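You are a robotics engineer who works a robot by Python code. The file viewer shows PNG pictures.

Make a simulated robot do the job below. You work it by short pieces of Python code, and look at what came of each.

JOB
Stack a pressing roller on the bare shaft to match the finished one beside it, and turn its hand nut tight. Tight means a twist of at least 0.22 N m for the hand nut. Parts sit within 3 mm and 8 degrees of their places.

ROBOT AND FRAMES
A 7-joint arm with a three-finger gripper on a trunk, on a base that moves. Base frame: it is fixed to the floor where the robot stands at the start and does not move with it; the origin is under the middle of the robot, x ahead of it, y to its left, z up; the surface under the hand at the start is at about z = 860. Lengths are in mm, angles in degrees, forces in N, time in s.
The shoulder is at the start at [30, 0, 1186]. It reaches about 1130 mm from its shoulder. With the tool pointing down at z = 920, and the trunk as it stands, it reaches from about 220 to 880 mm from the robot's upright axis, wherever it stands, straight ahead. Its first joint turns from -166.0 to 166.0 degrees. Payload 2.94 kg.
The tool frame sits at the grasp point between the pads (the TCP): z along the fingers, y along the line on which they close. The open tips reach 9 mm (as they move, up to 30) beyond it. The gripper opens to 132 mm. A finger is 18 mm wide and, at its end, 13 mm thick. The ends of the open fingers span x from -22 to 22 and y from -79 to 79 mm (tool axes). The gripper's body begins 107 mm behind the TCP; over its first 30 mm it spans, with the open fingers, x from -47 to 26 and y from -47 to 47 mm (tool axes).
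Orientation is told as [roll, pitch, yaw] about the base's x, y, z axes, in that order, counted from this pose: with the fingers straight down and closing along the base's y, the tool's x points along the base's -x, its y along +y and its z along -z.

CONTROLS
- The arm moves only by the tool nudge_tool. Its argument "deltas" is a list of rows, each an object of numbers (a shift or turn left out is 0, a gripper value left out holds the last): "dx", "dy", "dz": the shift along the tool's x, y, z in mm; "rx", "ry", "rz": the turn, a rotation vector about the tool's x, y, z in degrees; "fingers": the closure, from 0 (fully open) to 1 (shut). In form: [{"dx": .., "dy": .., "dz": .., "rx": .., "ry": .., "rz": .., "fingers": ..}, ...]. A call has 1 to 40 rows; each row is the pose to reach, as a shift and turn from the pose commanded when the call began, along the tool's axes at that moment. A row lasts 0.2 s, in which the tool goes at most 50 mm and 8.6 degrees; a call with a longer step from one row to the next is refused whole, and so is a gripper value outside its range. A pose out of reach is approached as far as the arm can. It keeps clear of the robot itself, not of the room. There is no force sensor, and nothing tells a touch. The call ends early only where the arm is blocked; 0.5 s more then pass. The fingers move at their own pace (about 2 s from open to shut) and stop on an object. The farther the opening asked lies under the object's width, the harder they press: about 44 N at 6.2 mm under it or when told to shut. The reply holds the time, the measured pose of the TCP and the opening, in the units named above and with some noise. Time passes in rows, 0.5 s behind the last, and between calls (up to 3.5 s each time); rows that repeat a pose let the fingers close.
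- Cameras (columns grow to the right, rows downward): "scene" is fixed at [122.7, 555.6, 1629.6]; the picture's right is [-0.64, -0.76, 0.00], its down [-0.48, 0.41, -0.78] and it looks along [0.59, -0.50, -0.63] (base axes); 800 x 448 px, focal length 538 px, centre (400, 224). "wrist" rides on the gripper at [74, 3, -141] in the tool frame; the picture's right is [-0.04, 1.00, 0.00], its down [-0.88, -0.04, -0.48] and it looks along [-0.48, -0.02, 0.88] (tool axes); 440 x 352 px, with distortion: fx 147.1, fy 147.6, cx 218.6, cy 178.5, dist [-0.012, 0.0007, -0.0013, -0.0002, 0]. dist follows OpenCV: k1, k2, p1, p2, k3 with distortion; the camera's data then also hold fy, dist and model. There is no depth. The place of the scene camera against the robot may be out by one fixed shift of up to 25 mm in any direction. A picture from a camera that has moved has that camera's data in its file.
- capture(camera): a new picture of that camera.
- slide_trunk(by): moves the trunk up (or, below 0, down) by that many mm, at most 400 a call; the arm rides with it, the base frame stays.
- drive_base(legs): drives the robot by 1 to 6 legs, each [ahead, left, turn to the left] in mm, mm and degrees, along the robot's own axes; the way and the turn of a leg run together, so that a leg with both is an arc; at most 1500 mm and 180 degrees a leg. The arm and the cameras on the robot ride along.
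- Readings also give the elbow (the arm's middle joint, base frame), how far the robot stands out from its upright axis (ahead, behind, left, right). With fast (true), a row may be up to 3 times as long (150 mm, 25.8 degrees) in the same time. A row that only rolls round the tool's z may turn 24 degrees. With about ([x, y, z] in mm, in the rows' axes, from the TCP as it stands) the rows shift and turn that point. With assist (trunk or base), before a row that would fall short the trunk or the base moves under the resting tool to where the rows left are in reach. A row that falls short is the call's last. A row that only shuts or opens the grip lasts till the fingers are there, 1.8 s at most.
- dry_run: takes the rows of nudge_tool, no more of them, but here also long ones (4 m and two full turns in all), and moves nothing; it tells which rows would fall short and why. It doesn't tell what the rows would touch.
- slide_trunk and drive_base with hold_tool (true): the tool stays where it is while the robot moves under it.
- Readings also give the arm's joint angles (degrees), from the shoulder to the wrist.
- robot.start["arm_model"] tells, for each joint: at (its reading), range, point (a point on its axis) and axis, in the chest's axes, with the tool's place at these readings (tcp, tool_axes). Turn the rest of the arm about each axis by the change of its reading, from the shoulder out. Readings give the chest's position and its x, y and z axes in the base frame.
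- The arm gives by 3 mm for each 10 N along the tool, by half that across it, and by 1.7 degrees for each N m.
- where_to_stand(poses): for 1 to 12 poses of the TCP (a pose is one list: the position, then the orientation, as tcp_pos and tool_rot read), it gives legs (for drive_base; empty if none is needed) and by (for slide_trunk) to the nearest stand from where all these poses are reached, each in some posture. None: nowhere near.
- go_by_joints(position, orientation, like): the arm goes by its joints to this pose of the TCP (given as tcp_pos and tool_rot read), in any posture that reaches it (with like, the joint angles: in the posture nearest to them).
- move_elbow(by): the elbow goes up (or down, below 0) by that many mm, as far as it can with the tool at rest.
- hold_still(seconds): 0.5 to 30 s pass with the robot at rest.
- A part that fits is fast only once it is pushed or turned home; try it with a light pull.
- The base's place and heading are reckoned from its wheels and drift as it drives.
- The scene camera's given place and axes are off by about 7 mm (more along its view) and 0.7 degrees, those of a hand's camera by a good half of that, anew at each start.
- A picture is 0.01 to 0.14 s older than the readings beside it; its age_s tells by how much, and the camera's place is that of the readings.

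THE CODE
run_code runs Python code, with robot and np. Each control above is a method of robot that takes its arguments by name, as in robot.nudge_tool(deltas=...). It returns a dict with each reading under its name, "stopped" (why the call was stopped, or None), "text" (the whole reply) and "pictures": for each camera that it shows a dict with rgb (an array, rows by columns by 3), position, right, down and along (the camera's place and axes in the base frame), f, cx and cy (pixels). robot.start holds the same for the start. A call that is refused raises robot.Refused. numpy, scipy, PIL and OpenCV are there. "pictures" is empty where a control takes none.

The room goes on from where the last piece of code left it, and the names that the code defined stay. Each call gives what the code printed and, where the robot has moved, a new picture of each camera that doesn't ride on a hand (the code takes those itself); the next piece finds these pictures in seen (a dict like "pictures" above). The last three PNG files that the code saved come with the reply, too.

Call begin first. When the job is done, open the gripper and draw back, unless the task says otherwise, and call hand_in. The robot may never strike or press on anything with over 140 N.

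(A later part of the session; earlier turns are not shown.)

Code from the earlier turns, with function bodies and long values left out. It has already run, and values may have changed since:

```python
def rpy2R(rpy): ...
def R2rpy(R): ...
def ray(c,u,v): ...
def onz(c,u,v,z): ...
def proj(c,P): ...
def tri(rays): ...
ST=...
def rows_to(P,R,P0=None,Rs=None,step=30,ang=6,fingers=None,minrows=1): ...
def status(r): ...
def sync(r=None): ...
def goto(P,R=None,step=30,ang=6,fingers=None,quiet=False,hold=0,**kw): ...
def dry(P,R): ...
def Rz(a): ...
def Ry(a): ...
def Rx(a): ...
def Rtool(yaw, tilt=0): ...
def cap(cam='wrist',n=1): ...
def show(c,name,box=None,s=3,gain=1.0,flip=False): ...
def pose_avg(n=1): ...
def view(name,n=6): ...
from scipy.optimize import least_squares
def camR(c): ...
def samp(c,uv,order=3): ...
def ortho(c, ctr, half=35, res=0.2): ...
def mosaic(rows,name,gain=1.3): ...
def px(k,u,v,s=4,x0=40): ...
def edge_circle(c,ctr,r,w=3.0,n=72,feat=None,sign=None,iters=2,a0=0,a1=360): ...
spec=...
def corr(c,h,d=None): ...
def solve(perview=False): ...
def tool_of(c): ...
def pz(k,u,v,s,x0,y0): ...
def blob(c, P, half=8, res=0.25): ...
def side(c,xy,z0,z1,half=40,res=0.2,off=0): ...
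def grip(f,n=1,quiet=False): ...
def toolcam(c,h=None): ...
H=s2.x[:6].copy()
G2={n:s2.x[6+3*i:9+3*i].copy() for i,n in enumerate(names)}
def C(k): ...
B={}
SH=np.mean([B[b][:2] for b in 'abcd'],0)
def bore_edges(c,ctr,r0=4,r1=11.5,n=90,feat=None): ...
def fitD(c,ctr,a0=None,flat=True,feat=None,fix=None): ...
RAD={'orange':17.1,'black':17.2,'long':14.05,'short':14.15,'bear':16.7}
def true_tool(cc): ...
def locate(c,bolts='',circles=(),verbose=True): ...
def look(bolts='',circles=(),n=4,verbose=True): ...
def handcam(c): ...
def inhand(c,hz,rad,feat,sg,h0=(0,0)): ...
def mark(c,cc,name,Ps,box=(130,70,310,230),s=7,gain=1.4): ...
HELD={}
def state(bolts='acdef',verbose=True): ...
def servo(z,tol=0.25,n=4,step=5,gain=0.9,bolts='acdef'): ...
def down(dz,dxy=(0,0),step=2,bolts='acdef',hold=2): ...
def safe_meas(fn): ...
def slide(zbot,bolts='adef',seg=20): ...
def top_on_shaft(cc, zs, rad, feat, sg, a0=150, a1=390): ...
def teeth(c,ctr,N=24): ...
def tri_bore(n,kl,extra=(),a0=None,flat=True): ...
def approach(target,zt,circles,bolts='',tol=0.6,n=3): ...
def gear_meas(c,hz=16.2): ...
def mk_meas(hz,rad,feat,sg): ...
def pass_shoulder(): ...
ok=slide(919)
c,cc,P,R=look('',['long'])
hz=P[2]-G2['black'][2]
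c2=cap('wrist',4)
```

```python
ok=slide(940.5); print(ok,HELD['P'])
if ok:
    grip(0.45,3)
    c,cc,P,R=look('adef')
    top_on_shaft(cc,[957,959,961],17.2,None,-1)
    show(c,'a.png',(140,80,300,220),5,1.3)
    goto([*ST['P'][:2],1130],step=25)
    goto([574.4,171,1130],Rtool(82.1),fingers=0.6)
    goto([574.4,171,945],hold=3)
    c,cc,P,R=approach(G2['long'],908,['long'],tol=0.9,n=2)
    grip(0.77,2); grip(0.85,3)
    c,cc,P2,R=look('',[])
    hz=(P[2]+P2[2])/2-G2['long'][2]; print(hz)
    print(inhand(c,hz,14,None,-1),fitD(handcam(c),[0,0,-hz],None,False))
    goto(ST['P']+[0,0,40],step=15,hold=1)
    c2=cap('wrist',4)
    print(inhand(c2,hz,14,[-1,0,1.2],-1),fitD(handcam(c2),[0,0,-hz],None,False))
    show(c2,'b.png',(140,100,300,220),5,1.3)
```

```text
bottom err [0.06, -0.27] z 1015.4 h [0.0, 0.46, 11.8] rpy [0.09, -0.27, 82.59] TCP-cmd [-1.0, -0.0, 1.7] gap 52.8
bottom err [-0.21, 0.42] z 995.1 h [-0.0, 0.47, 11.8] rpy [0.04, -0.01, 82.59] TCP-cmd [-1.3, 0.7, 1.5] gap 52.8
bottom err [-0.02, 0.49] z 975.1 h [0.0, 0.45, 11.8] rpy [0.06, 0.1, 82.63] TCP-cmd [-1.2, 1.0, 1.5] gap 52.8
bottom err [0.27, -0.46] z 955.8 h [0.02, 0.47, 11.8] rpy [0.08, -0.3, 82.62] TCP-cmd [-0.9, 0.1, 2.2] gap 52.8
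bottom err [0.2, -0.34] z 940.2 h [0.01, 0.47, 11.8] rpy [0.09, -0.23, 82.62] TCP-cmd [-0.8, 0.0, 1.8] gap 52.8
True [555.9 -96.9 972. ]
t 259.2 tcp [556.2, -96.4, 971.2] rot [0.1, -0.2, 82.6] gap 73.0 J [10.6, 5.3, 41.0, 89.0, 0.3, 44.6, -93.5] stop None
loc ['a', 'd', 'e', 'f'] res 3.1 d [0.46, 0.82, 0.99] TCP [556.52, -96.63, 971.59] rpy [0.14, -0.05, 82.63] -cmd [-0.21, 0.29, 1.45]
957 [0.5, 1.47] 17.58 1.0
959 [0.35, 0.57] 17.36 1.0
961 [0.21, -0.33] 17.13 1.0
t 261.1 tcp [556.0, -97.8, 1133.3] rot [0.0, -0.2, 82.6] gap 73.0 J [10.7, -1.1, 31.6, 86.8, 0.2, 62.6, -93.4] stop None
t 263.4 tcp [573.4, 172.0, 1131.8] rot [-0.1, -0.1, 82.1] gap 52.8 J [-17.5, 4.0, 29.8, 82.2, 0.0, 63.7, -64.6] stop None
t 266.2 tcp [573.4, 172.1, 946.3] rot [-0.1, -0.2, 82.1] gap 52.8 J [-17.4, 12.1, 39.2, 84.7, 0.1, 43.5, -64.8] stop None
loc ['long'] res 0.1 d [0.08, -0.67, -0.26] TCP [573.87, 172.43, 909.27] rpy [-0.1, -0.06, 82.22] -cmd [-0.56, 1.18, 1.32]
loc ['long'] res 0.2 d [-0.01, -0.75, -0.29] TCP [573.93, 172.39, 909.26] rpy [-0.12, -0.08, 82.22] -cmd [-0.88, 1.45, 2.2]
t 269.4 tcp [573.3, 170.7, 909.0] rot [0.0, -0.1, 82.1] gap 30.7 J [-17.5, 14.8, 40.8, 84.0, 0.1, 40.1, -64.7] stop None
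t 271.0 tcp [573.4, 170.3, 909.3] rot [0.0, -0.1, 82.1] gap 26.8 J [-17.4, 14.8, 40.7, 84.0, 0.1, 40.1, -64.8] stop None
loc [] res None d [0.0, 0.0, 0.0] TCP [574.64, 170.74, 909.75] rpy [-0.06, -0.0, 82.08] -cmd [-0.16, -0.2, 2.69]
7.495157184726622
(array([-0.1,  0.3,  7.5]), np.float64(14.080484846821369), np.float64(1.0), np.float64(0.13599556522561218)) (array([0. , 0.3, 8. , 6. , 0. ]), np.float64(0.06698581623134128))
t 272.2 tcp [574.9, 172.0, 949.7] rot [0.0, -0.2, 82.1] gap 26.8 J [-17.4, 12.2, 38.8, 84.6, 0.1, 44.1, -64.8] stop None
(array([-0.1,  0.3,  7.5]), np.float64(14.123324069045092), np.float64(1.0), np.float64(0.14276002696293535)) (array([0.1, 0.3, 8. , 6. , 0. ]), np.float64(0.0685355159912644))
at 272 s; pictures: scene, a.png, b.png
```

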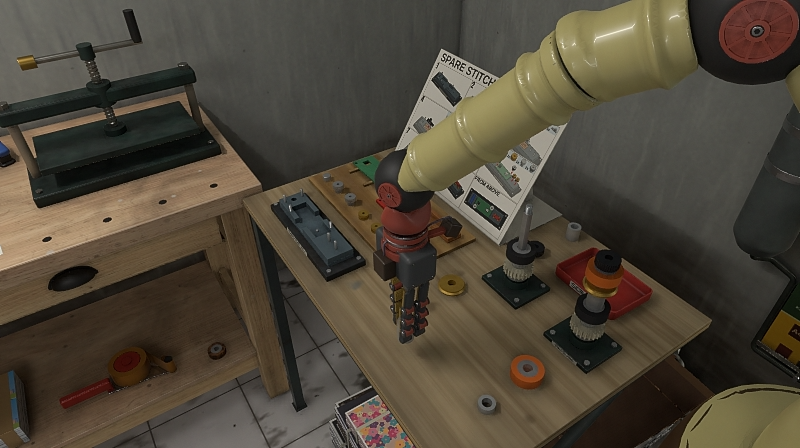

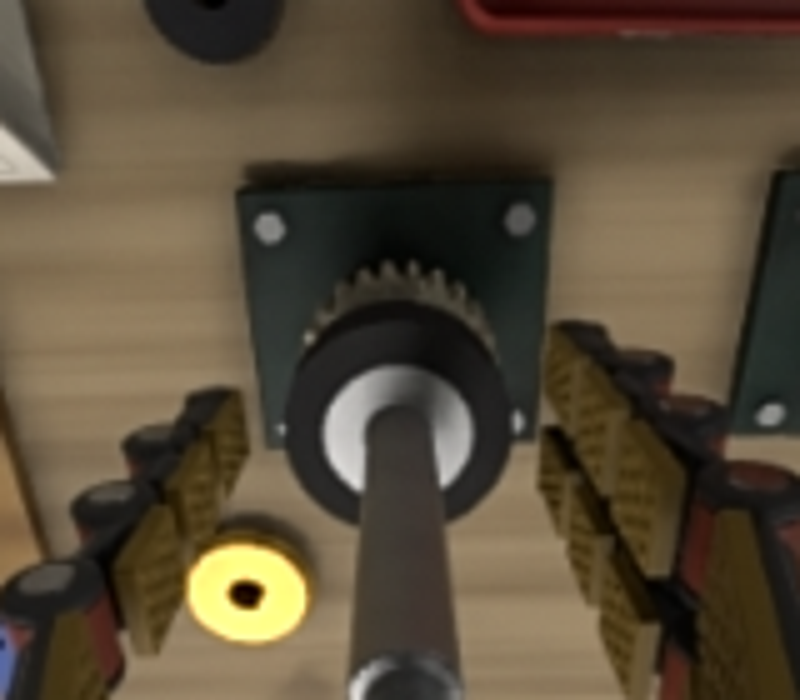

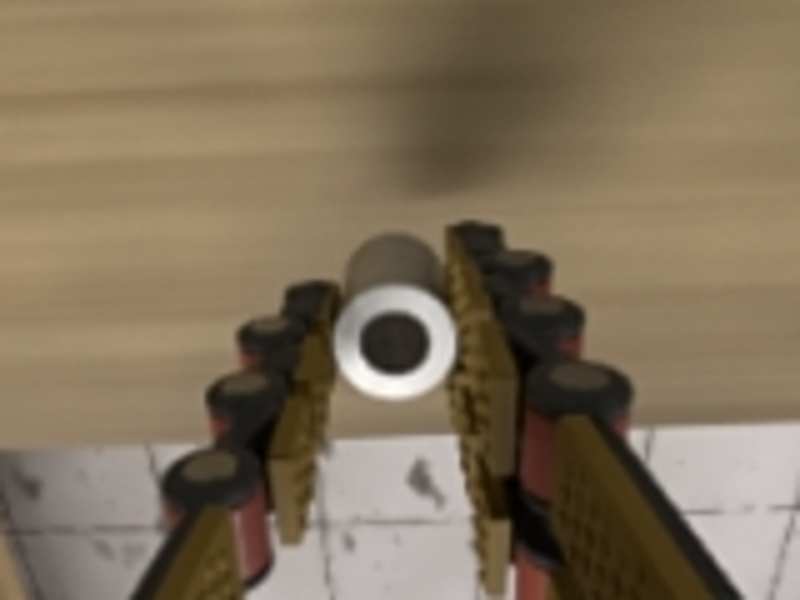

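```python
HELD.update(t=40,h=np.array([-0.1,0.3,7.5]),meas=mk_meas(7.5,14.1,None,-1))
goto([574,171,1150],step=25)
goto([556.3,-96.8,1150],Rtool(82.1))
goto([556.3,-96.8,1114],step=15,hold=3)
state('adef')
servo(1063,tol=0.7,gain=0.6,bolts='adef')
servo(1048,tol=0.5,gain=0.5,bolts='adef')
print(pass_shoulder())
mark(HELD['c'],HELD['cc'],'a.png',[B[b] for b in B]+[[*SH,1059.5]],s=5)
```

```text
t 274.4 tcp [573.5, 173.0, 1150.9] rot [0.0, -0.2, 82.1] gap 26.8 J [-17.5, 4.0, 27.8, 82.0, 0.1, 65.9, -64.6] stop None
t 277.1 tcp [555.3, -97.4, 1150.0] rot [0.0, -0.2, 82.1] gap 26.8 J [10.6, -0.8, 28.8, 87.5, 0.2, 64.2, -92.8] stop None
t 278.4 tcp [555.6, -96.0, 1114.4] rot [0.0, -0.2, 82.1] gap 26.8 J [10.6, -0.1, 30.8, 89.0, 0.2, 60.0, -92.8] stop None
bottom err [-0.44, 0.75] z 1067.8 h [-0.12, 0.3, 7.5] rpy [-0.1, -0.06, 82.14] TCP-cmd [-1.4, 1.0, 1.3] gap 26.8
bottom err [0.14, -0.75] z 1063.0 h [-0.1, 0.31, 7.5] rpy [-0.05, -0.06, 82.13] TCP-cmd [-1.0, -0.1, 1.2] gap 26.8
bottom err [0.05, -0.54] z 1063.0 h [-0.11, 0.31, 7.5] rpy [-0.03, -0.05, 82.15] TCP-cmd [-1.0, -0.3, 1.3] gap 26.8
bottom err [0.32, 0.01] z 1047.8 h [-0.11, 0.3, 7.5] rpy [-0.05, -0.07, 82.11] TCP-cmd [-0.7, -0.0, 1.0] gap 26.8
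bottom err [-0.31, 0.34] z 1045.5 h [-0.09, 0.31, 7.5] rpy [-0.12, -0.09, 82.1] TCP-cmd [-1.3, 0.3, 1.8] gap 26.8
bottom err [-0.31, 0.23] z 1041.3 h [-0.09, 0.3, 7.5] rpy [-0.06, -0.13, 82.12] TCP-cmd [-1.3, 0.3, 0.6] gap 26.8
bottom err [-0.07, 0.21] z 1039.1 h [-0.09, 0.3, 7.5] rpy [0.04, -0.05, 82.1] TCP-cmd [-1.1, 0.4, 1.4] gap 26.8
bottom err [0.04, 0.29] z 1036.1 h [-0.08, 0.3, 7.5] rpy [-0.06, -0.01, 82.09] TCP-cmd [-1.1, 0.7, 1.4] gap 26.8
True
at 285 s; pictures: scene, a.png
```

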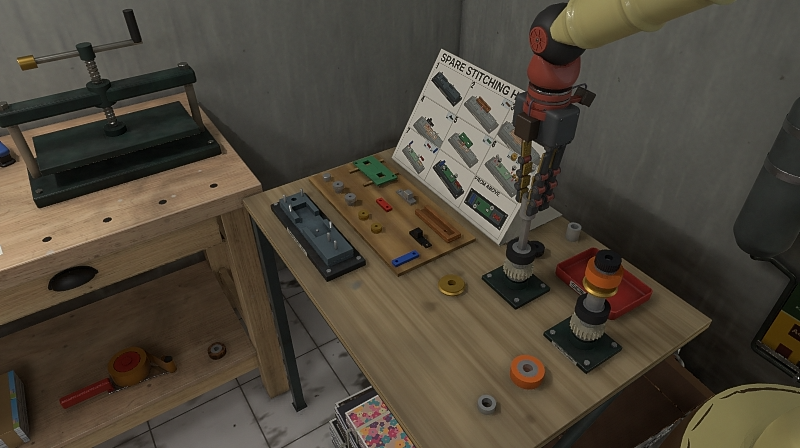

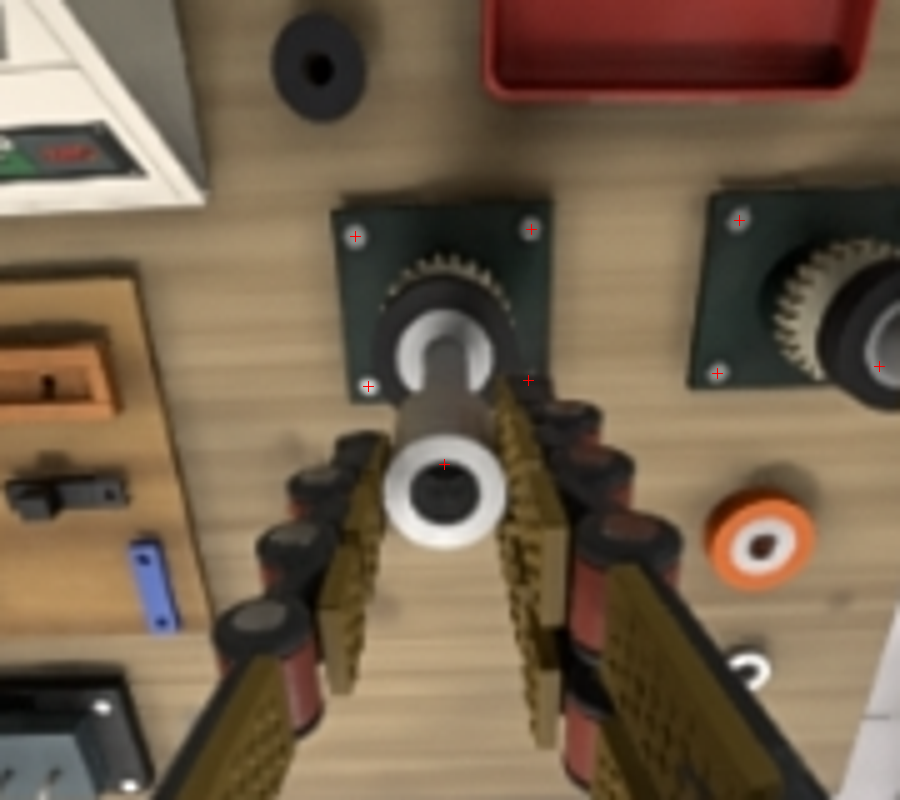

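```python
ok=slide(961); print(ok,HELD['P'])
if ok:
    grip(0.62,3)
    c,cc,P,R=look('adef')
    top_on_shaft(cc,[998,1000,1002],14.1,None,-1)
    goto([*ST['P'][:2],1130],step=25)
    goto([634,1,1130],Rtool(143.8),fingers=0.44)
    goto([634,1,925],hold=3)
    c,cc,P,R=look('bc',[])
    print(fitD(cc,G2['brass'],144))
    show(c,'b.png',(100,60,340,260),5,1.3)
```

```text
bottom err [0.02, 0.29] z 1016.1 h [-0.08, 0.29, 7.5] rpy [-0.05, -0.07, 82.12] TCP-cmd [-1.1, 0.7, 1.4] gap 26.8
bottom err [0.2, -0.2] z 996.4 h [-0.17, 0.29, 7.5] rpy [-0.01, -0.16, 82.09] TCP-cmd [-0.9, 0.2, 1.7] gap 26.8
bottom err [0.13, -0.02] z 976.0 h [-0.08, 0.32, 7.5] rpy [0.11, -0.07, 82.08] TCP-cmd [-0.8, 0.5, 1.2] gap 26.8
bottom err [0.12, 0.16] z 961.8 h [-0.09, 0.34, 7.5] rpy [0.08, 0.04, 82.12] TCP-cmd [-0.7, 0.7, 2.1] gap 26.8
True [ 555.7  -96.3 1009.3]
t 291.8 tcp [556.9, -96.3, 1009.1] rot [0.1, -0.3, 82.1] gap 50.2 J [10.6, 4.4, 36.6, 90.9, 0.4, 48.0, -93.0] stop None
loc ['a', 'd', 'e', 'f'] res 2.4 d [0.35, 0.3, -1.0] TCP [556.7, -96.18, 1009.36] rpy [0.09, -0.25, 82.15] -cmd [0.29, 0.85, 2.11]
998 [0.53, 0.94] 14.23 0.8
1000 [0.37, 0.03] 14.05 0.8
1002 [0.22, -0.88] 13.88 0.8
t 293.3 tcp [555.4, -96.4, 1130.6] rot [0.0, -0.2, 82.1] gap 50.2 J [10.6, -0.2, 29.5, 88.6, 0.3, 62.0, -92.9] stop None
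t 296.0 tcp [633.7, 3.1, 1131.9] rot [0.0, -0.1, 143.5] gap 73.7 J [0.0, 10.0, 26.4, 78.1, 0.2, 65.5, -143.6] stop None
t 298.3 tcp [632.2, 2.5, 927.0] rot [-0.1, -0.2, 144.0] gap 73.7 J [0.0, 18.8, 36.2, 80.7, 0.3, 44.0, -144.2] stop None
loc ['c'] res 0.1 d [0.35, -0.42, -0.1] TCP [633.31, 1.99, 927.59] rpy [-0.13, -0.11, 143.97] -cmd [-0.69, 0.99, 2.59]
(array([633.9,   1.1,   8. ,   6. , 145.2]), np.float64(0.13021660084925077))
at 298 s; pictures: scene, b.png
```

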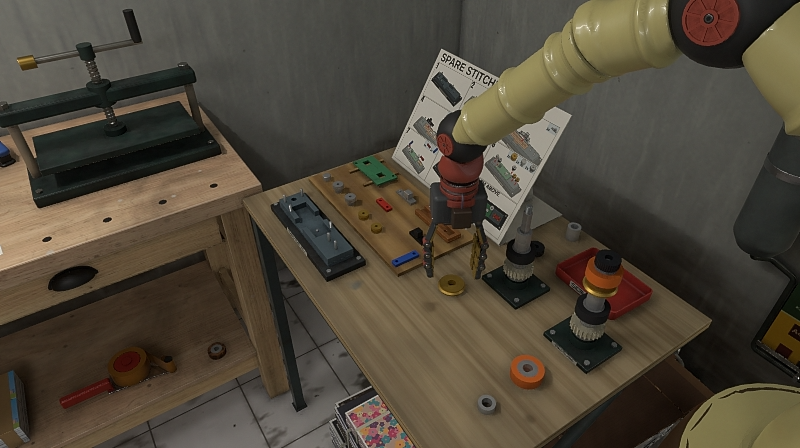

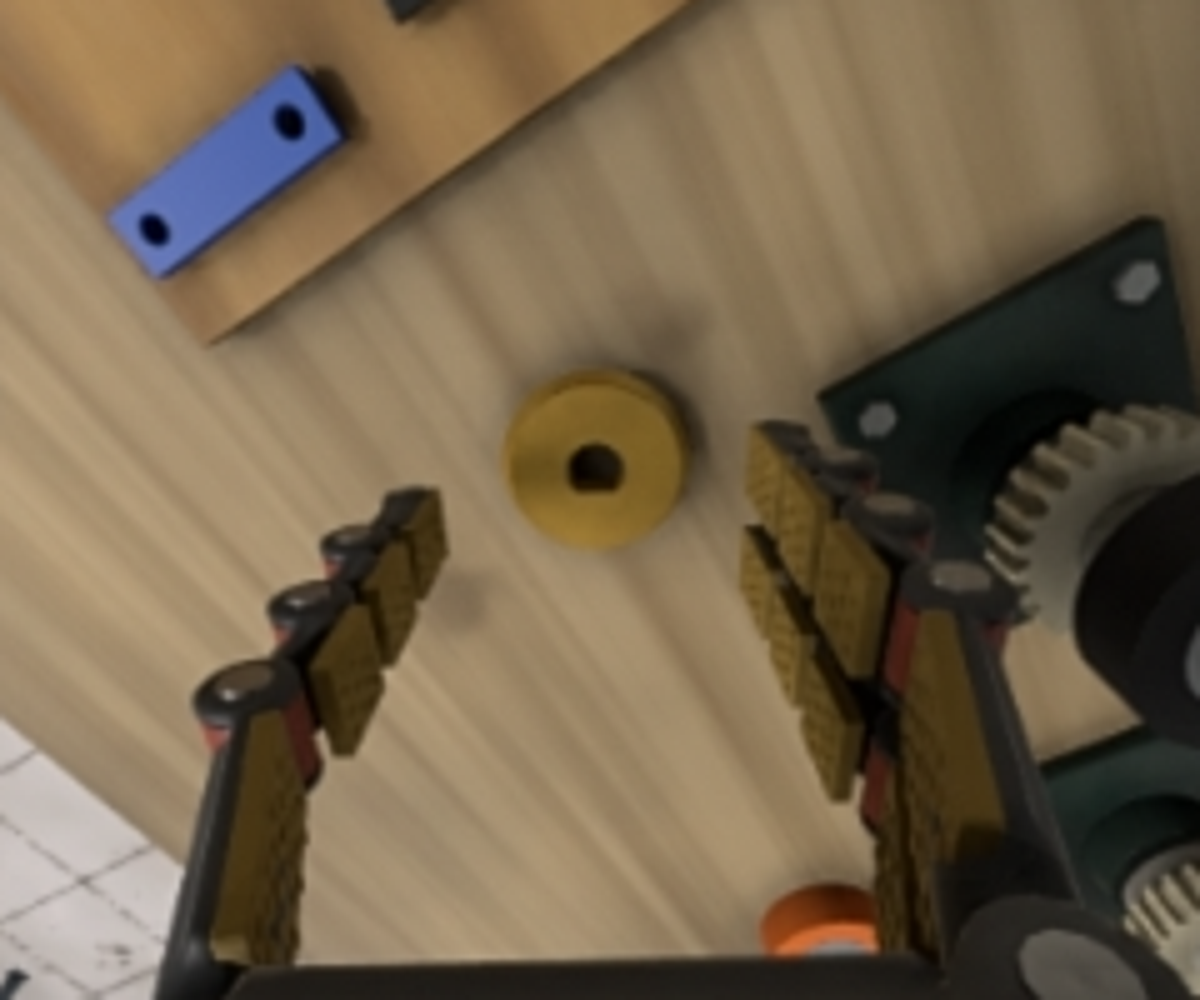

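```python
_edge_circle=edge_circle
def locate(c,bolts='',circles=(),verbose=True):
    cc=corr(c,H); obs=[]
    for n in circles:
        if n in ('brass','nut'):
            o=fitD(cc,G2[n],144 if n=='brass' else None,n=='brass')
            if o and o[1]<0.25: obs.append((n,G2[n],proj(cc,[*o[0][:2],G2[n][2]])[0]))
            continue
        rad,feat,sg,w=spec[n]
        e=edge_circle(cc,G2[n],RAD[n],3,72,feat,sg,2)
        if e and e['inl']>0.85 and e['rms']<0.25: obs.append((n,G2[n],e['cuv']))
    for b in bolts:
        P=blob(cc,B[b],7)
        if P is not None and np.linalg.norm(P-B[b])<3: obs.append((b,B[b],proj(cc,P)[0]))
    def f(d):
        c2=corr(c,H,d); return np.r_[np.concatenate([(proj(c2,P)[0]-u)/0.06 for _,P,u in obs]) if obs else [],d[:3]/0.55,d[3:]/0.035]
    s=least_squares(f,np.zeros(6),loss='soft_l1',f_scale=2)
    cc=corr(c,H,s.x); P,R=true_tool(cc)
    if verbose: print('loc',[o[0] for o in obs],'res',np.abs(s.fun[:-6]).max().round(1) if obs else None,'d',s.x[:3].round(2).tolist(),'TCP',P.round(2).tolist(),'rpy',R2rpy(R).round(2).tolist(),'-cmd',(P-ST['P']).round(2).tolist())
    return cc,P,R
c,cc,P,R=approach(G2['brass'],891.2,['brass'],'cd',tol=0.8,n=3)
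print(fitD(cc,G2['brass'],144))
grip(0.56,2); grip(0.66,3)
c,cc,P2,R=look('cd',[])
hz=(P[2]+P2[2])/2-G2['brass'][2]; print(hz)
print(fitD(handcam(c),[0,0,-hz],0))
goto(ST['P']+[0,0,40],step=15,hold=1)
c2=cap('wrist',4)
print(fitD(handcam(c2),[0,0,-hz],0),inhand(c2,hz+6,27,[0.5,0.5,-1],-1),inhand(c,hz+6,27,[0.5,0.5,-1],-1))
show(c2,'a.png',(140,100,300,220),7,1.3)
sc=cap('scene',3); show(sc,'b.png',(410,220,500,310),9,1.5)
```

```text
loc ['brass', 'c', 'd'] res 1.0 d [-0.16, -0.63, 0.06] TCP [633.53, 1.03, 891.05] rpy [-0.16, -0.11, 143.99] -cmd [-1.19, 1.03, 1.91]
(array([633.7,   1. ,   8. ,   6.1, 142.3]), np.float64(0.08191121801182936))
t 300.5 tcp [634.1, 1.9, 890.9] rot [0.0, -0.2, 144.0] gap 57.6 J [0.0, 21.6, 37.6, 79.8, 0.2, 40.8, -144.2] stop None
t 302.4 tcp [632.9, 0.8, 890.8] rot [-0.2, -0.3, 144.0] gap 50.8 J [0.1, 21.4, 37.6, 80.0, 0.6, 40.7, -144.6] stop None
loc ['c', 'd'] res 1.0 d [0.1, 0.57, -0.78] TCP [633.09, 1.08, 890.83] rpy [-0.39, -0.26, 144.02] -cmd [-1.63, 1.08, 1.68]
16.689000715766042
(array([-0.8,  0.5,  8. ,  6.4,  1.9]), np.float64(0.11245666448706589))
t 303.6 tcp [635.5, 0.5, 931.7] rot [-0.2, -0.3, 144.0] gap 50.8 J [0.2, 18.7, 35.9, 80.6, 0.6, 44.4, -144.6] stop None
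(array([0.5, 0.3, 7.2, 5.1, 1.1]), np.float64(0.2977683073163477)) (array([ 0.6,  0.4, 22.7]), np.float64(26.586887745644646), np.float64(0.625), np.float64(0.19328809632628313)) (array([ 0.7,  0.5, 22.7]), np.float64(26.77327455728453), np.float64(0.7638888888888888), np.float64(0.22900466786022142))
at 304 s; pictures: scene, a.png, b.png
```

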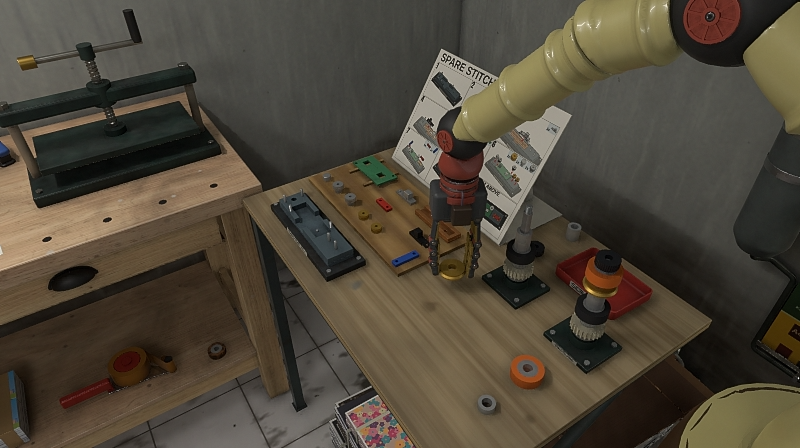

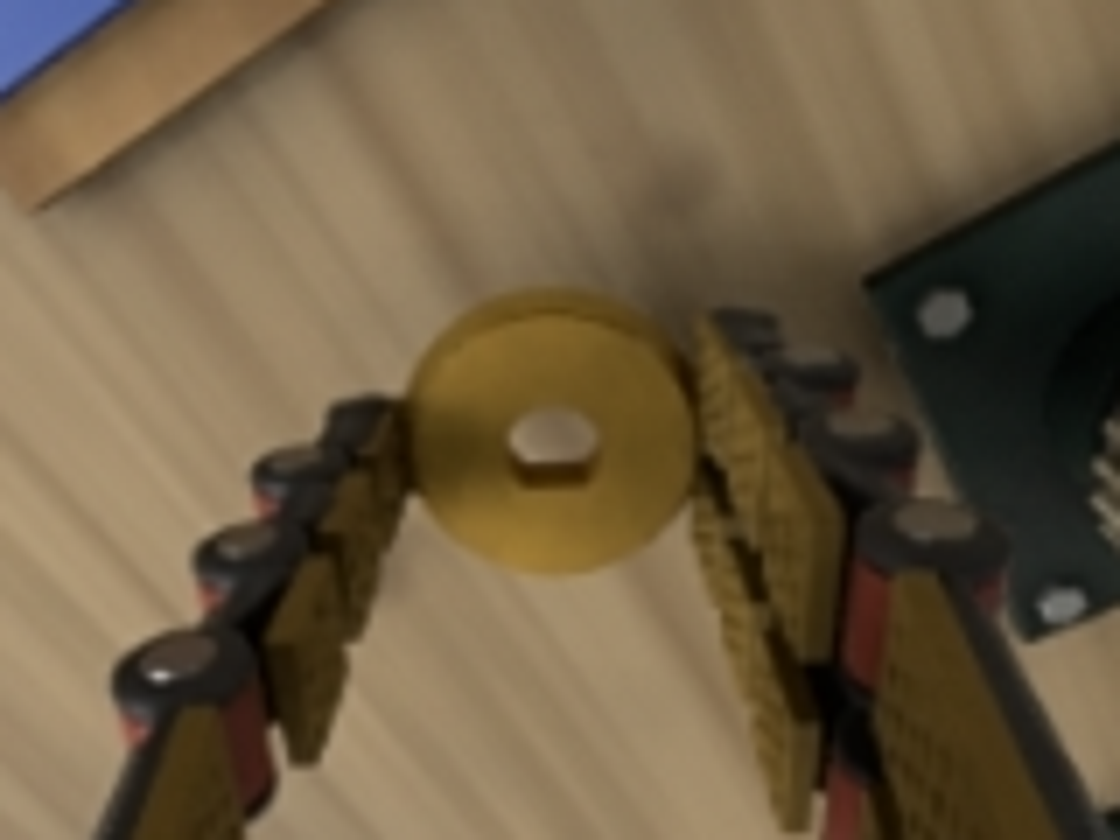

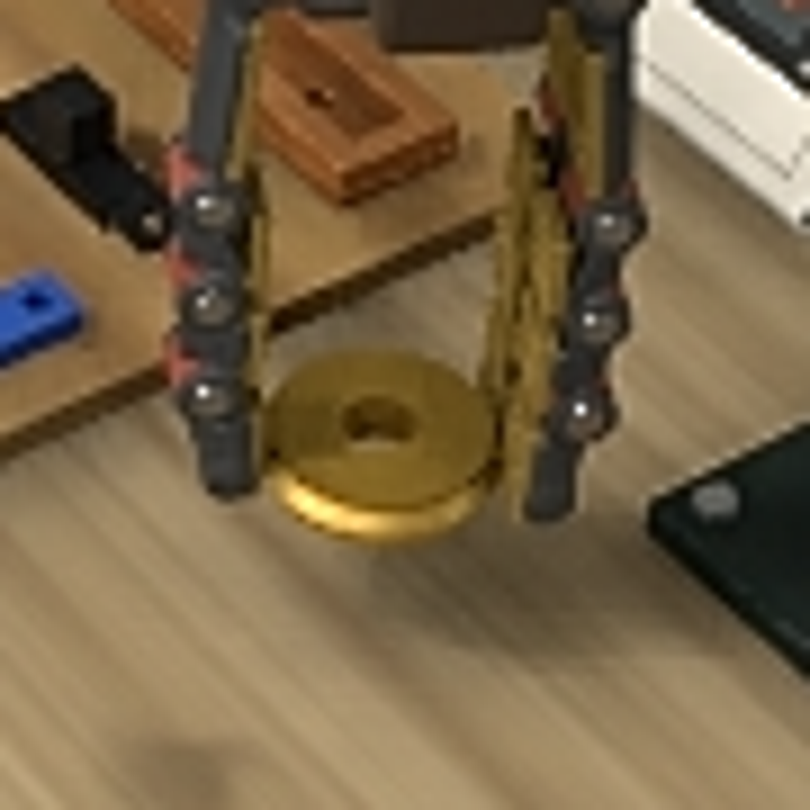

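```python
def brass_meas(c):
    h,r,inl,rms=inhand(c,22.7,26.7,[0.5,0.5,-1],-1,(0.7,0.5))
    HELD['chk']=(h.round(2).tolist(),round(r,2),round(inl,2)); print('   ',HELD['chk'])
    return HELD['h']
HELD.update(t=12,h=np.array([0.7,0.45,16.7]),meas=safe_meas(brass_meas))
goto([634,1,1135],step=25)
goto([556.4,-96.2,1135],Rtool(81.2))
goto([556.4,-96.2,1096],step=15,hold=3)
state('adef')
servo(1063,tol=0.7,gain=0.6,bolts='adef')
servo(1048,tol=0.5,gain=0.5,bolts='adef')
mark(HELD['c'],HELD['cc'],'a.png',[B[b] for b in B]+[[*SH,1059.5]],s=6)
```

```text
t 305.9 tcp [634.5, 2.1, 1135.6] rot [-0.2, -0.3, 144.0] gap 50.8 J [0.0, 10.2, 25.5, 78.2, 0.5, 65.8, -144.2] stop None
t 308.6 tcp [556.4, -96.4, 1137.5] rot [0.0, -0.3, 81.3] gap 50.8 J [10.7, 0.2, 28.2, 88.9, 0.4, 62.4, -92.1] stop None
t 309.9 tcp [554.4, -96.2, 1097.3] rot [-0.1, -0.4, 81.5] gap 50.8 J [10.7, 1.0, 30.5, 90.7, 0.4, 57.6, -92.3] stop None
    ([0.54, 0.44, 22.7], np.float64(26.61), np.float64(0.6))
bottom err [-1.56, -0.55] z 1068.9 h [0.7, 0.45, 16.7] rpy [-0.13, -0.23, 81.37] TCP-cmd [-2.3, -0.2, 1.6] gap 50.8
    ([0.51, 0.42, 22.7], np.float64(26.56), np.float64(0.58))
bottom err [0.28, 0.11] z 1062.6 h [0.7, 0.45, 16.7] rpy [-0.09, -0.22, 81.39] TCP-cmd [-1.4, 0.1, 1.3] gap 50.8
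    ([0.59, 0.51, 22.7], np.float64(26.71), np.float64(0.58))
bottom err [0.51, 0.05] z 1049.2 h [0.7, 0.45, 16.7] rpy [-0.07, -0.28, 81.45] TCP-cmd [-1.0, 0.1, 2.5] gap 50.8
    ([0.66, 0.47, 22.7], np.float64(26.66), np.float64(0.6))
bottom err [0.56, -0.05] z 1049.4 h [0.7, 0.45, 16.7] rpy [-0.06, -0.28, 81.44] TCP-cmd [-0.7, 0.0, 2.7] gap 50.8
    ([0.59, 0.49, 22.7], np.float64(26.67), np.float64(0.6))
bottom err [0.55, -0.01] z 1049.4 h [0.7, 0.45, 16.7] rpy [-0.06, -0.28, 81.44] TCP-cmd [-0.4, 0.0, 2.6] gap 50.8
    ([0.63, 0.46, 22.7], np.float64(26.65), np.float64(0.57))
bottom err [0.18, 0.19] z 1048.8 h [0.7, 0.45, 16.7] rpy [-0.07, -0.28, 81.45] TCP-cmd [-0.5, 0.2, 2.1] gap 50.8
at 314 s; pictures: scene, a.png
```

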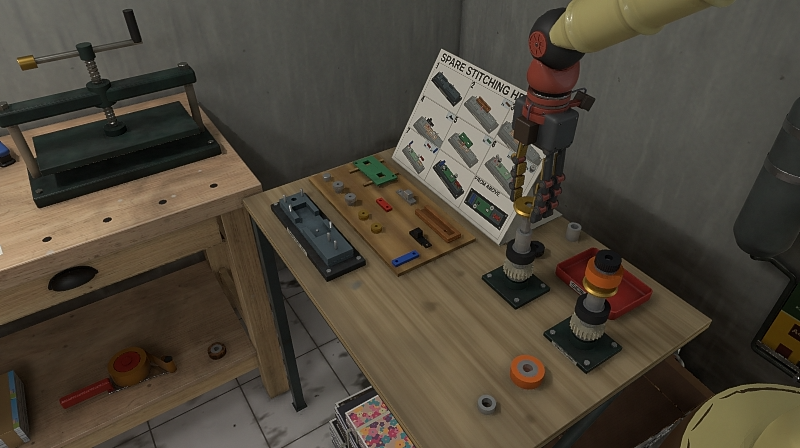

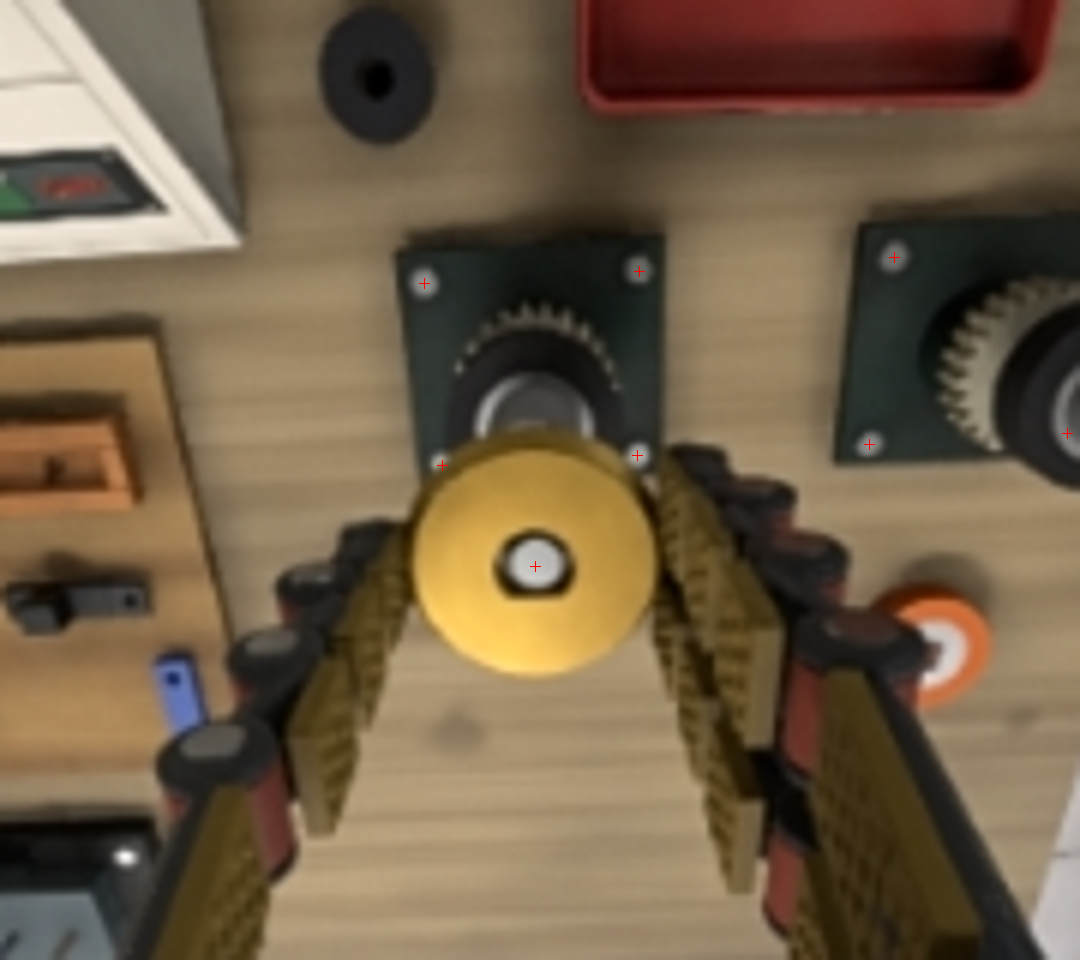

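```python
print(pass_shoulder())
mark(HELD['c'],HELD['cc'],'a.png',[B[b] for b in B]+[[*SH,1059.5]],s=6)
```

```text
([0.63, 0.46, 22.7], np.float64(26.68), np.float64(0.6))
bottom err [-0.56, 0.63] z 1045.6 h [0.7, 0.45, 16.7] rpy [-0.08, -0.21, 81.39] TCP-cmd [-1.2, 0.8, 1.9] gap 50.8
    ([0.57, 0.54, 22.7], np.float64(26.73), np.float64(0.62))
bottom err [-0.05, 0.67] z 1042.5 h [0.7, 0.45, 16.7] rpy [-0.1, -0.27, 81.43] TCP-cmd [-0.9, 1.1, 1.8] gap 50.8
    ([0.62, 0.45, 22.7], np.float64(26.66), np.float64(0.64))
bottom err [0.27, -0.18] z 1039.2 h [0.7, 0.45, 16.7] rpy [0.13, -0.21, 81.37] TCP-cmd [-0.5, 0.5, 1.5] gap 50.8
    ([0.58, 0.4, 22.7], np.float64(26.68), np.float64(0.58))
bottom err [0.21, -0.21] z 1036.1 h [0.7, 0.45, 16.7] rpy [-0.07, -0.27, 81.34] TCP-cmd [-0.5, 0.4, 1.4] gap 50.8
True
at 318 s; pictures: scene, a.png
```

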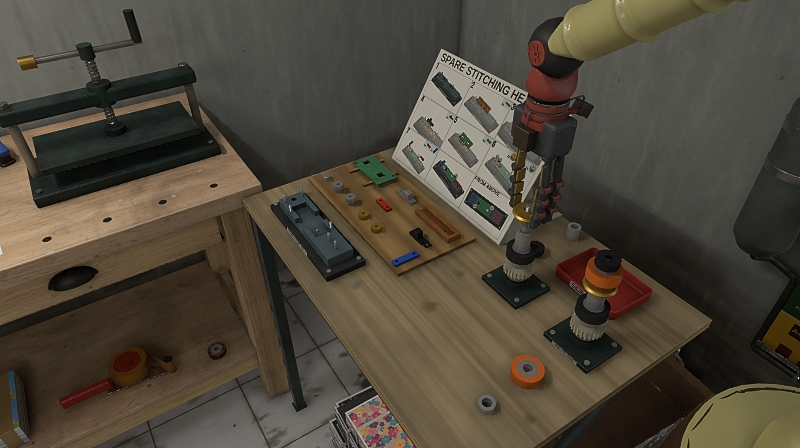

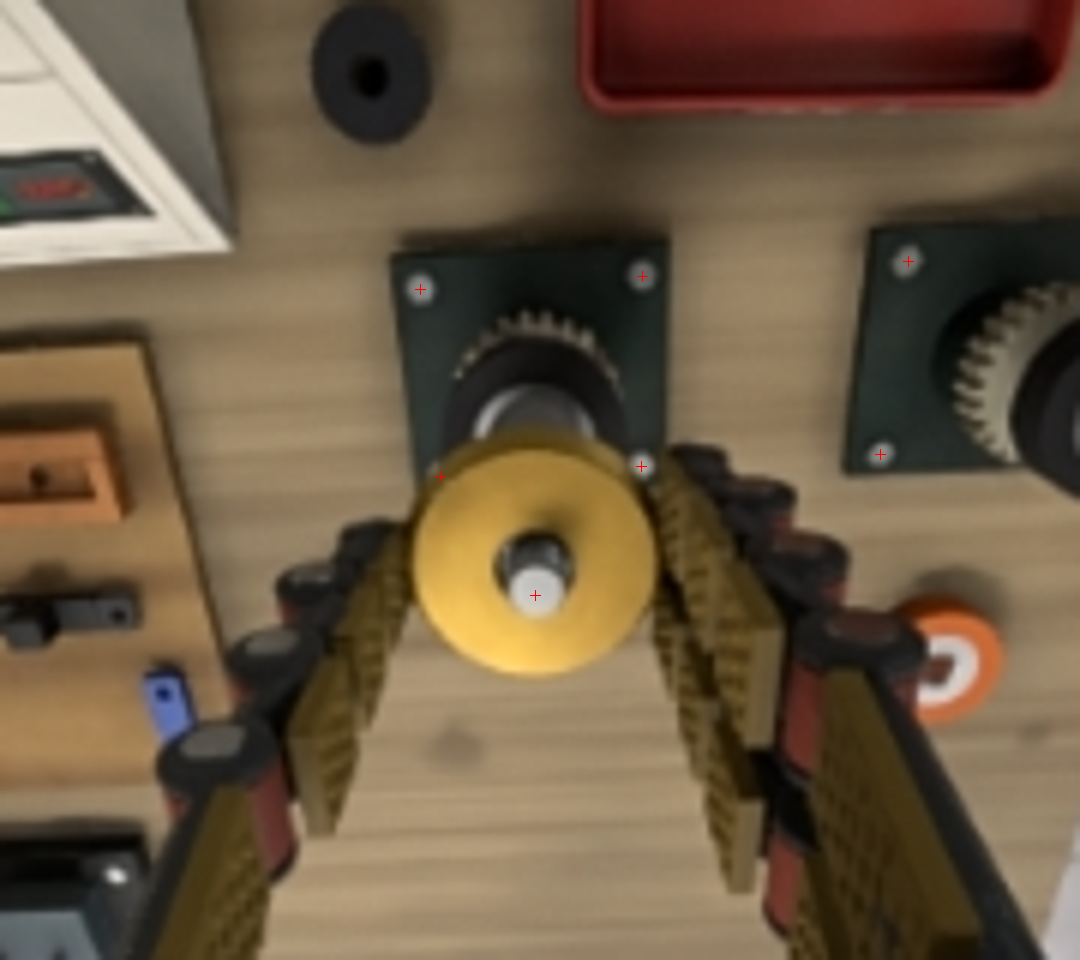

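```python
ok=slide(1001); print(ok,HELD['P'])
if ok:
    grip(0.45,3)
    c,cc,P,R=look('adef')
    top_on_shaft(cc,[1004,1006,1008],26.7,[0.5,0.5,-1],-1)
    show(c,'a.png',(140,80,300,220),5,1.3)
    goto([*ST['P'][:2],1130],step=25)
    goto([413,146,1130],Rtool(82.1),fingers=0.6)
    goto([413,145.5,925],hold=3)
    c,cc,P,R=approach(G2['short'],891.5,['short','orange'],tol=0.9,n=3)
    grip(0.77,2); grip(0.85,3)
    c,cc,P2,R=look('',['orange'])
    hz=(P[2]+P2[2])/2-G2['short'][2]; print(hz)
    print(inhand(c,hz,14,[-1,0,1.2],-1),fitD(handcam(c),[0,0,-hz],None,False))
    goto(ST['P']+[0,0,40],step=15,hold=1)
    c2=cap('wrist',4)
    print(inhand(c2,hz,14,[-1,0,1.2],-1),fitD(handcam(c2),[0,0,-hz],None,False))
    show(c2,'b.png',(140,100,300,220),5,1.3)
```

```text
([0.71, 0.36, 22.7], np.float64(26.66), np.float64(0.54))
bottom err [-0.21, 0.11] z 1016.2 h [0.7, 0.45, 16.7] rpy [-0.04, -0.25, 81.45] TCP-cmd [-0.8, 0.6, 1.5] gap 50.8
    ([0.94, 0.39, 22.7], np.float64(26.57), np.float64(0.54))
bottom err [0.16, -0.4] z 1000.6 h [0.7, 0.45, 16.7] rpy [0.1, -0.31, 81.4] TCP-cmd [-0.5, 0.1, 1.0] gap 50.8
True [ 555.9  -96.3 1029.3]
t 321.6 tcp [556.5, -94.7, 1028.9] rot [0.1, -0.3, 81.4] gap 71.9 J [10.6, 4.0, 34.2, 91.7, 0.4, 50.0, -92.2] stop None
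loc ['a', 'd', 'e', 'f'] res 3.1 d [0.14, -0.33, -0.06] TCP [556.05, -95.3, 1029.92] rpy [0.03, -0.26, 81.38] -cmd [-0.4, 1.1, 1.71]
1004 [0.05, -0.32] 26.06 0.63
1006 [-0.02, -0.99] 25.82 0.63
1008 [-0.2, -1.77] 25.55 0.65
t 323.1 tcp [556.0, -95.7, 1129.9] rot [0.1, -0.3, 81.4] gap 71.9 J [10.6, 0.6, 28.2, 89.2, 0.4, 61.8, -92.1] stop None
t 325.7 tcp [410.1, 147.4, 1131.8] rot [-0.1, -0.1, 82.2] gap 53.3 J [-21.1, -16.8, 30.7, 107.5, 0.0, 58.3, -61.1] stop None
t 328.0 tcp [414.1, 147.9, 925.1] rot [0.0, -0.1, 82.1] gap 53.3 J [-21.0, -4.9, 45.0, 108.7, 0.2, 30.9, -61.3] stop None
loc ['short', 'orange'] res 0.6 d [0.4, -0.36, 0.29] TCP [411.51, 146.06, 893.01] rpy [-0.18, -0.06, 82.04] -cmd [-0.59, 1.8, 1.94]
loc ['short', 'orange'] res 0.9 d [-0.55, -0.5, 1.13] TCP [412.33, 145.45, 891.35] rpy [-0.1, -0.06, 82.07] -cmd [-0.42, 1.01, 1.34]
t 331.1 tcp [412.5, 146.3, 890.8] rot [0.0, -0.1, 82.1] gap 29.7 J [-20.8, -2.0, 47.4, 107.7, 0.2, 26.8, -61.5] stop None
t 332.7 tcp [412.1, 146.7, 890.7] rot [0.0, -0.1, 82.1] gap 27.1 J [-20.8, -2.1, 47.4, 107.7, 0.3, 26.7, -61.6] stop None
loc ['orange'] res 0.1 d [-0.53, -0.63, 0.05] TCP [412.22, 145.84, 890.68] rpy [-0.09, -0.06, 82.07] -cmd [-0.53, 1.4, 0.67]
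17.110325994720256
(array([ 0. ,  0.3, 17.1]), np.float64(14.131108701633757), np.float64(0.9583333333333334), np.float64(0.20243378735906578)) (array([-0.1,  0.2,  8. ,  6. ,  0. ]), np.float64(0.09084514652272756))
t 334.1 tcp [412.1, 145.8, 932.1] rot [0.0, -0.1, 82.1] gap 27.1 J [-20.6, -5.4, 44.5, 109.1, 0.3, 31.5, -61.7] stop None
(array([ 0.1,  0.4, 17.1]), np.float64(14.070591967849682), np.float64(0.9861111111111112), np.float64(0.18368383329031931)) (array([-0.2,  0.2,  8.2,  6.2,  0. ]), np.float64(0.10753188097935229))
at 334 s; pictures: scene, a.png, b.png
```

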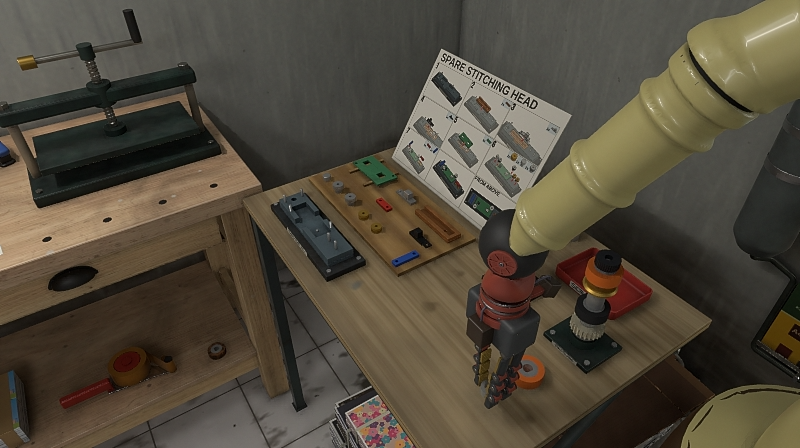

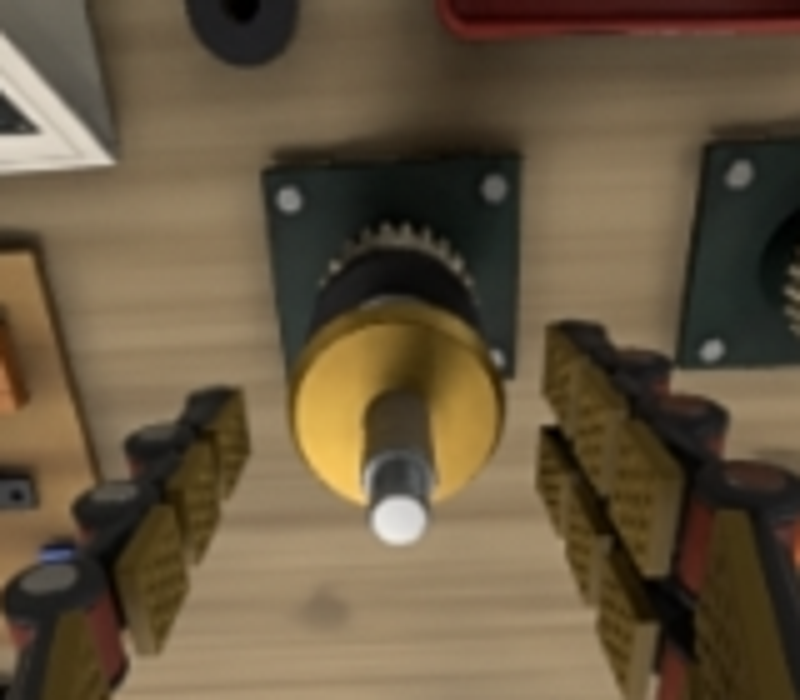

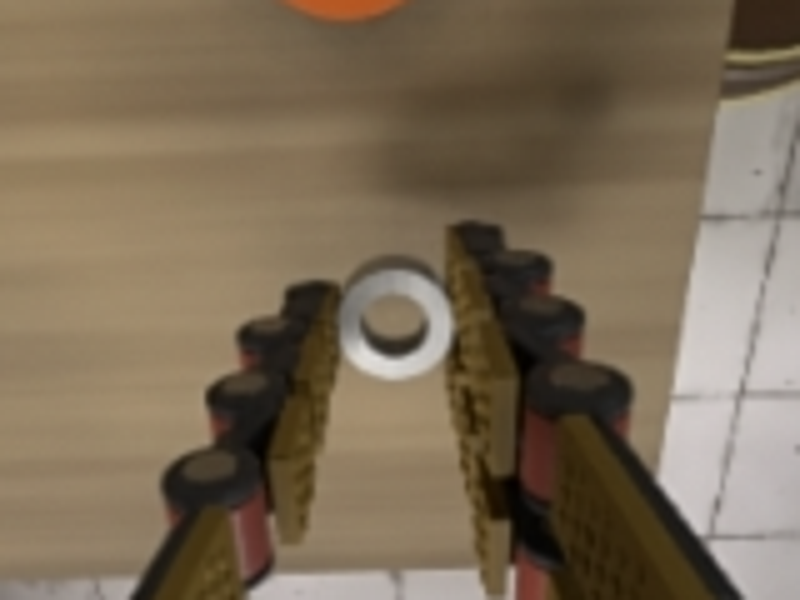

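```python
HELD.update(t=12,h=np.array([0.05,0.3,17.1]),meas=mk_meas(17.1,14.1,None,-1))
goto([413,145,1135],step=25)
goto([556.2,-96.8,1135],Rtool(82.1))
goto([556.2,-96.8,1096],step=15,hold=3)
state('adef')
servo(1063,tol=0.7,gain=0.6,bolts='adef')
servo(1048,tol=0.5,gain=0.5,bolts='adef')
ok=pass_shoulder()
if ok: ok=slide(1013.3)
print(ok)
mark(HELD['c'],HELD['cc'],'a.png',[B[b] for b in B]+[[*SH,1059.5]],s=5)
```

```text
t 337.0 tcp [411.8, 144.3, 1137.4] rot [0.0, -0.1, 82.1] gap 27.1 J [-20.5, -16.2, 29.5, 107.6, 0.2, 58.8, -61.7] stop None
t 340.1 tcp [555.9, -95.2, 1136.2] rot [0.0, -0.1, 82.1] gap 27.1 J [10.6, 1.1, 26.6, 90.0, 0.2, 62.2, -92.8] stop None
t 342.0 tcp [554.8, -96.8, 1097.0] rot [0.0, -0.2, 82.1] gap 27.1 J [10.7, 2.0, 28.9, 91.5, 0.3, 57.4, -92.9] stop None
bottom err [0.06, -0.28] z 1068.2 h [0.04, 0.33, 17.1] rpy [-0.04, -0.21, 82.11] TCP-cmd [-0.6, 0.0, 1.3] gap 27.1
bottom err [0.1, -0.83] z 1062.8 h [0.08, 0.36, 17.1] rpy [0.03, -0.21, 82.0] TCP-cmd [-0.5, -0.6, 1.1] gap 27.1
bottom err [0.17, -0.73] z 1062.9 h [0.06, 0.35, 17.1] rpy [0.03, -0.21, 82.0] TCP-cmd [-0.4, -1.1, 1.2] gap 27.1
bottom err [-0.0, 1.2] z 1063.7 h [0.06, 0.36, 17.1] rpy [0.05, -0.1, 82.12] TCP-cmd [-0.4, 0.5, 2.0] gap 27.1
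bottom err [-0.13, -0.16] z 1063.2 h [0.05, 0.35, 17.1] rpy [0.03, -0.12, 82.11] TCP-cmd [-0.6, -0.2, 1.5] gap 27.1
bottom err [0.69, 0.84] z 1048.4 h [0.05, 0.37, 17.1] rpy [0.0, -0.13, 82.13] TCP-cmd [0.2, 0.7, 1.9] gap 27.1
bottom err [-0.31, 0.06] z 1048.0 h [0.03, 0.37, 17.1] rpy [-0.02, -0.19, 82.05] TCP-cmd [-0.5, 0.3, 1.5] gap 27.1
bottom err [0.36, 0.71] z 1045.5 h [0.04, 0.35, 17.1] rpy [-0.02, -0.12, 82.04] TCP-cmd [0.0, 1.1, 2.0] gap 27.1
bottom err [-0.03, 0.47] z 1043.3 h [0.02, 0.35, 17.1] rpy [-0.05, -0.15, 82.04] TCP-cmd [-0.2, 1.1, 2.8] gap 27.1
bottom err [-0.19, 0.89] z 1040.4 h [-0.0, 0.36, 17.1] rpy [-0.07, -0.02, 82.09] TCP-cmd [-0.4, 1.7, 2.9] gap 27.1
bottom err [-0.13, 0.06] z 1036.8 h [-0.02, 0.34, 17.1] rpy [-0.11, -0.12, 82.11] TCP-cmd [-0.4, 1.2, 2.2] gap 27.1
bottom err [-0.13, -0.25] z 1016.5 h [0.01, 0.36, 17.1] rpy [0.04, -0.2, 82.16] TCP-cmd [-0.4, 0.9, 2.0] gap 27.1
  (no in-hand fit)
bottom err [-0.05, -0.26] z 1013.3 h [0.01, 0.36, 17.1] rpy [0.03, -0.17, 82.16] TCP-cmd [-0.4, 0.8, 2.0] gap 27.1
True
at 353 s; pictures: scene, a.png
```

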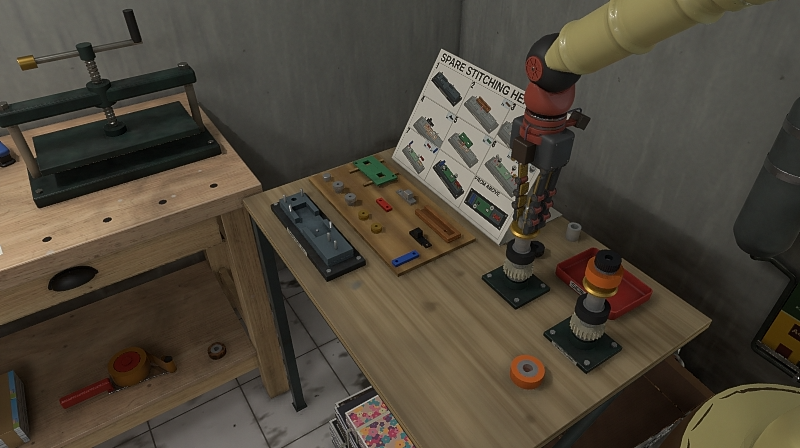

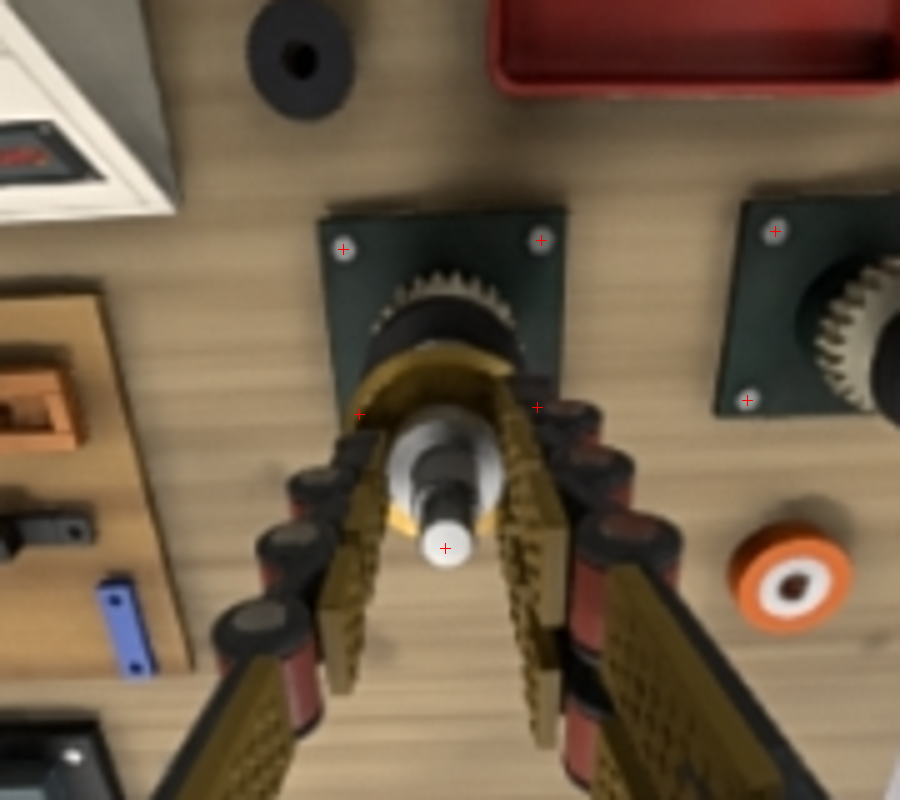

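```python
grip(0.65,3)
c,cc,P,R=look('adef')
top_on_shaft(cc,[1022,1024,1026],14.1,None,-1)
goto([*ST['P'][:2],1130],step=25)
goto([470,40,1130],Rtool(125),fingers=0.44)
goto([408.5,53,1130],Rtool(163))
goto([408.5,52.5,925],hold=3)
c,cc,P,R=look('',['orange'])
print(fitD(cc,G2['orange'],163))
show(c,'b.png',(100,60,340,260),5,1.3)
```

```text
t 354.1 tcp [556.1, -96.6, 1041.9] rot [0.1, -0.1, 82.1] gap 46.5 J [10.7, 4.2, 31.9, 92.7, 0.2, 51.1, -92.9] stop None
loc ['a', 'd', 'e', 'f'] res 2.5 d [0.21, 0.45, 0.79] TCP [555.56, -97.18, 1042.43] rpy [0.08, -0.15, 82.16] -cmd [-0.36, 0.34, 2.03]
1022 [-0.33, 0.69] 14.17 0.9
1024 [-0.48, -0.19] 13.99 0.9
1026 [-0.62, -1.05] 13.83 0.9
t 355.5 tcp [554.9, -95.1, 1131.7] rot [0.1, -0.1, 82.1] gap 46.5 J [10.5, 1.1, 26.8, 90.5, 0.2, 61.5, -92.7] stop None
t 357.7 tcp [467.9, 41.0, 1131.5] rot [0.1, 0.0, 124.9] gap 73.6 J [-5.3, -11.6, 29.0, 103.9, 0.0, 58.7, -119.6] stop None
t 359.6 tcp [407.1, 55.3, 1132.3] rot [-0.3, -0.1, 163.0] gap 73.6 J [-7.9, -19.5, 29.5, 111.9, 0.4, 57.9, -155.3] stop None
t 361.9 tcp [409.1, 55.1, 929.5] rot [-0.2, -0.1, 163.0] gap 73.6 J [-7.9, -7.6, 44.6, 113.3, 0.5, 29.4, -155.5] stop None
loc ['orange'] res 0.1 d [-0.14, -0.45, -0.0] TCP [410.16, 54.38, 927.37] rpy [-0.33, -0.01, 163.05] -cmd [1.66, 1.88, 2.37]
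(array([408. ,  53.3,   8. ,   6.4, 164.4]), np.float64(0.10510543863740575))
at 362 s; pictures: scene, b.png
```

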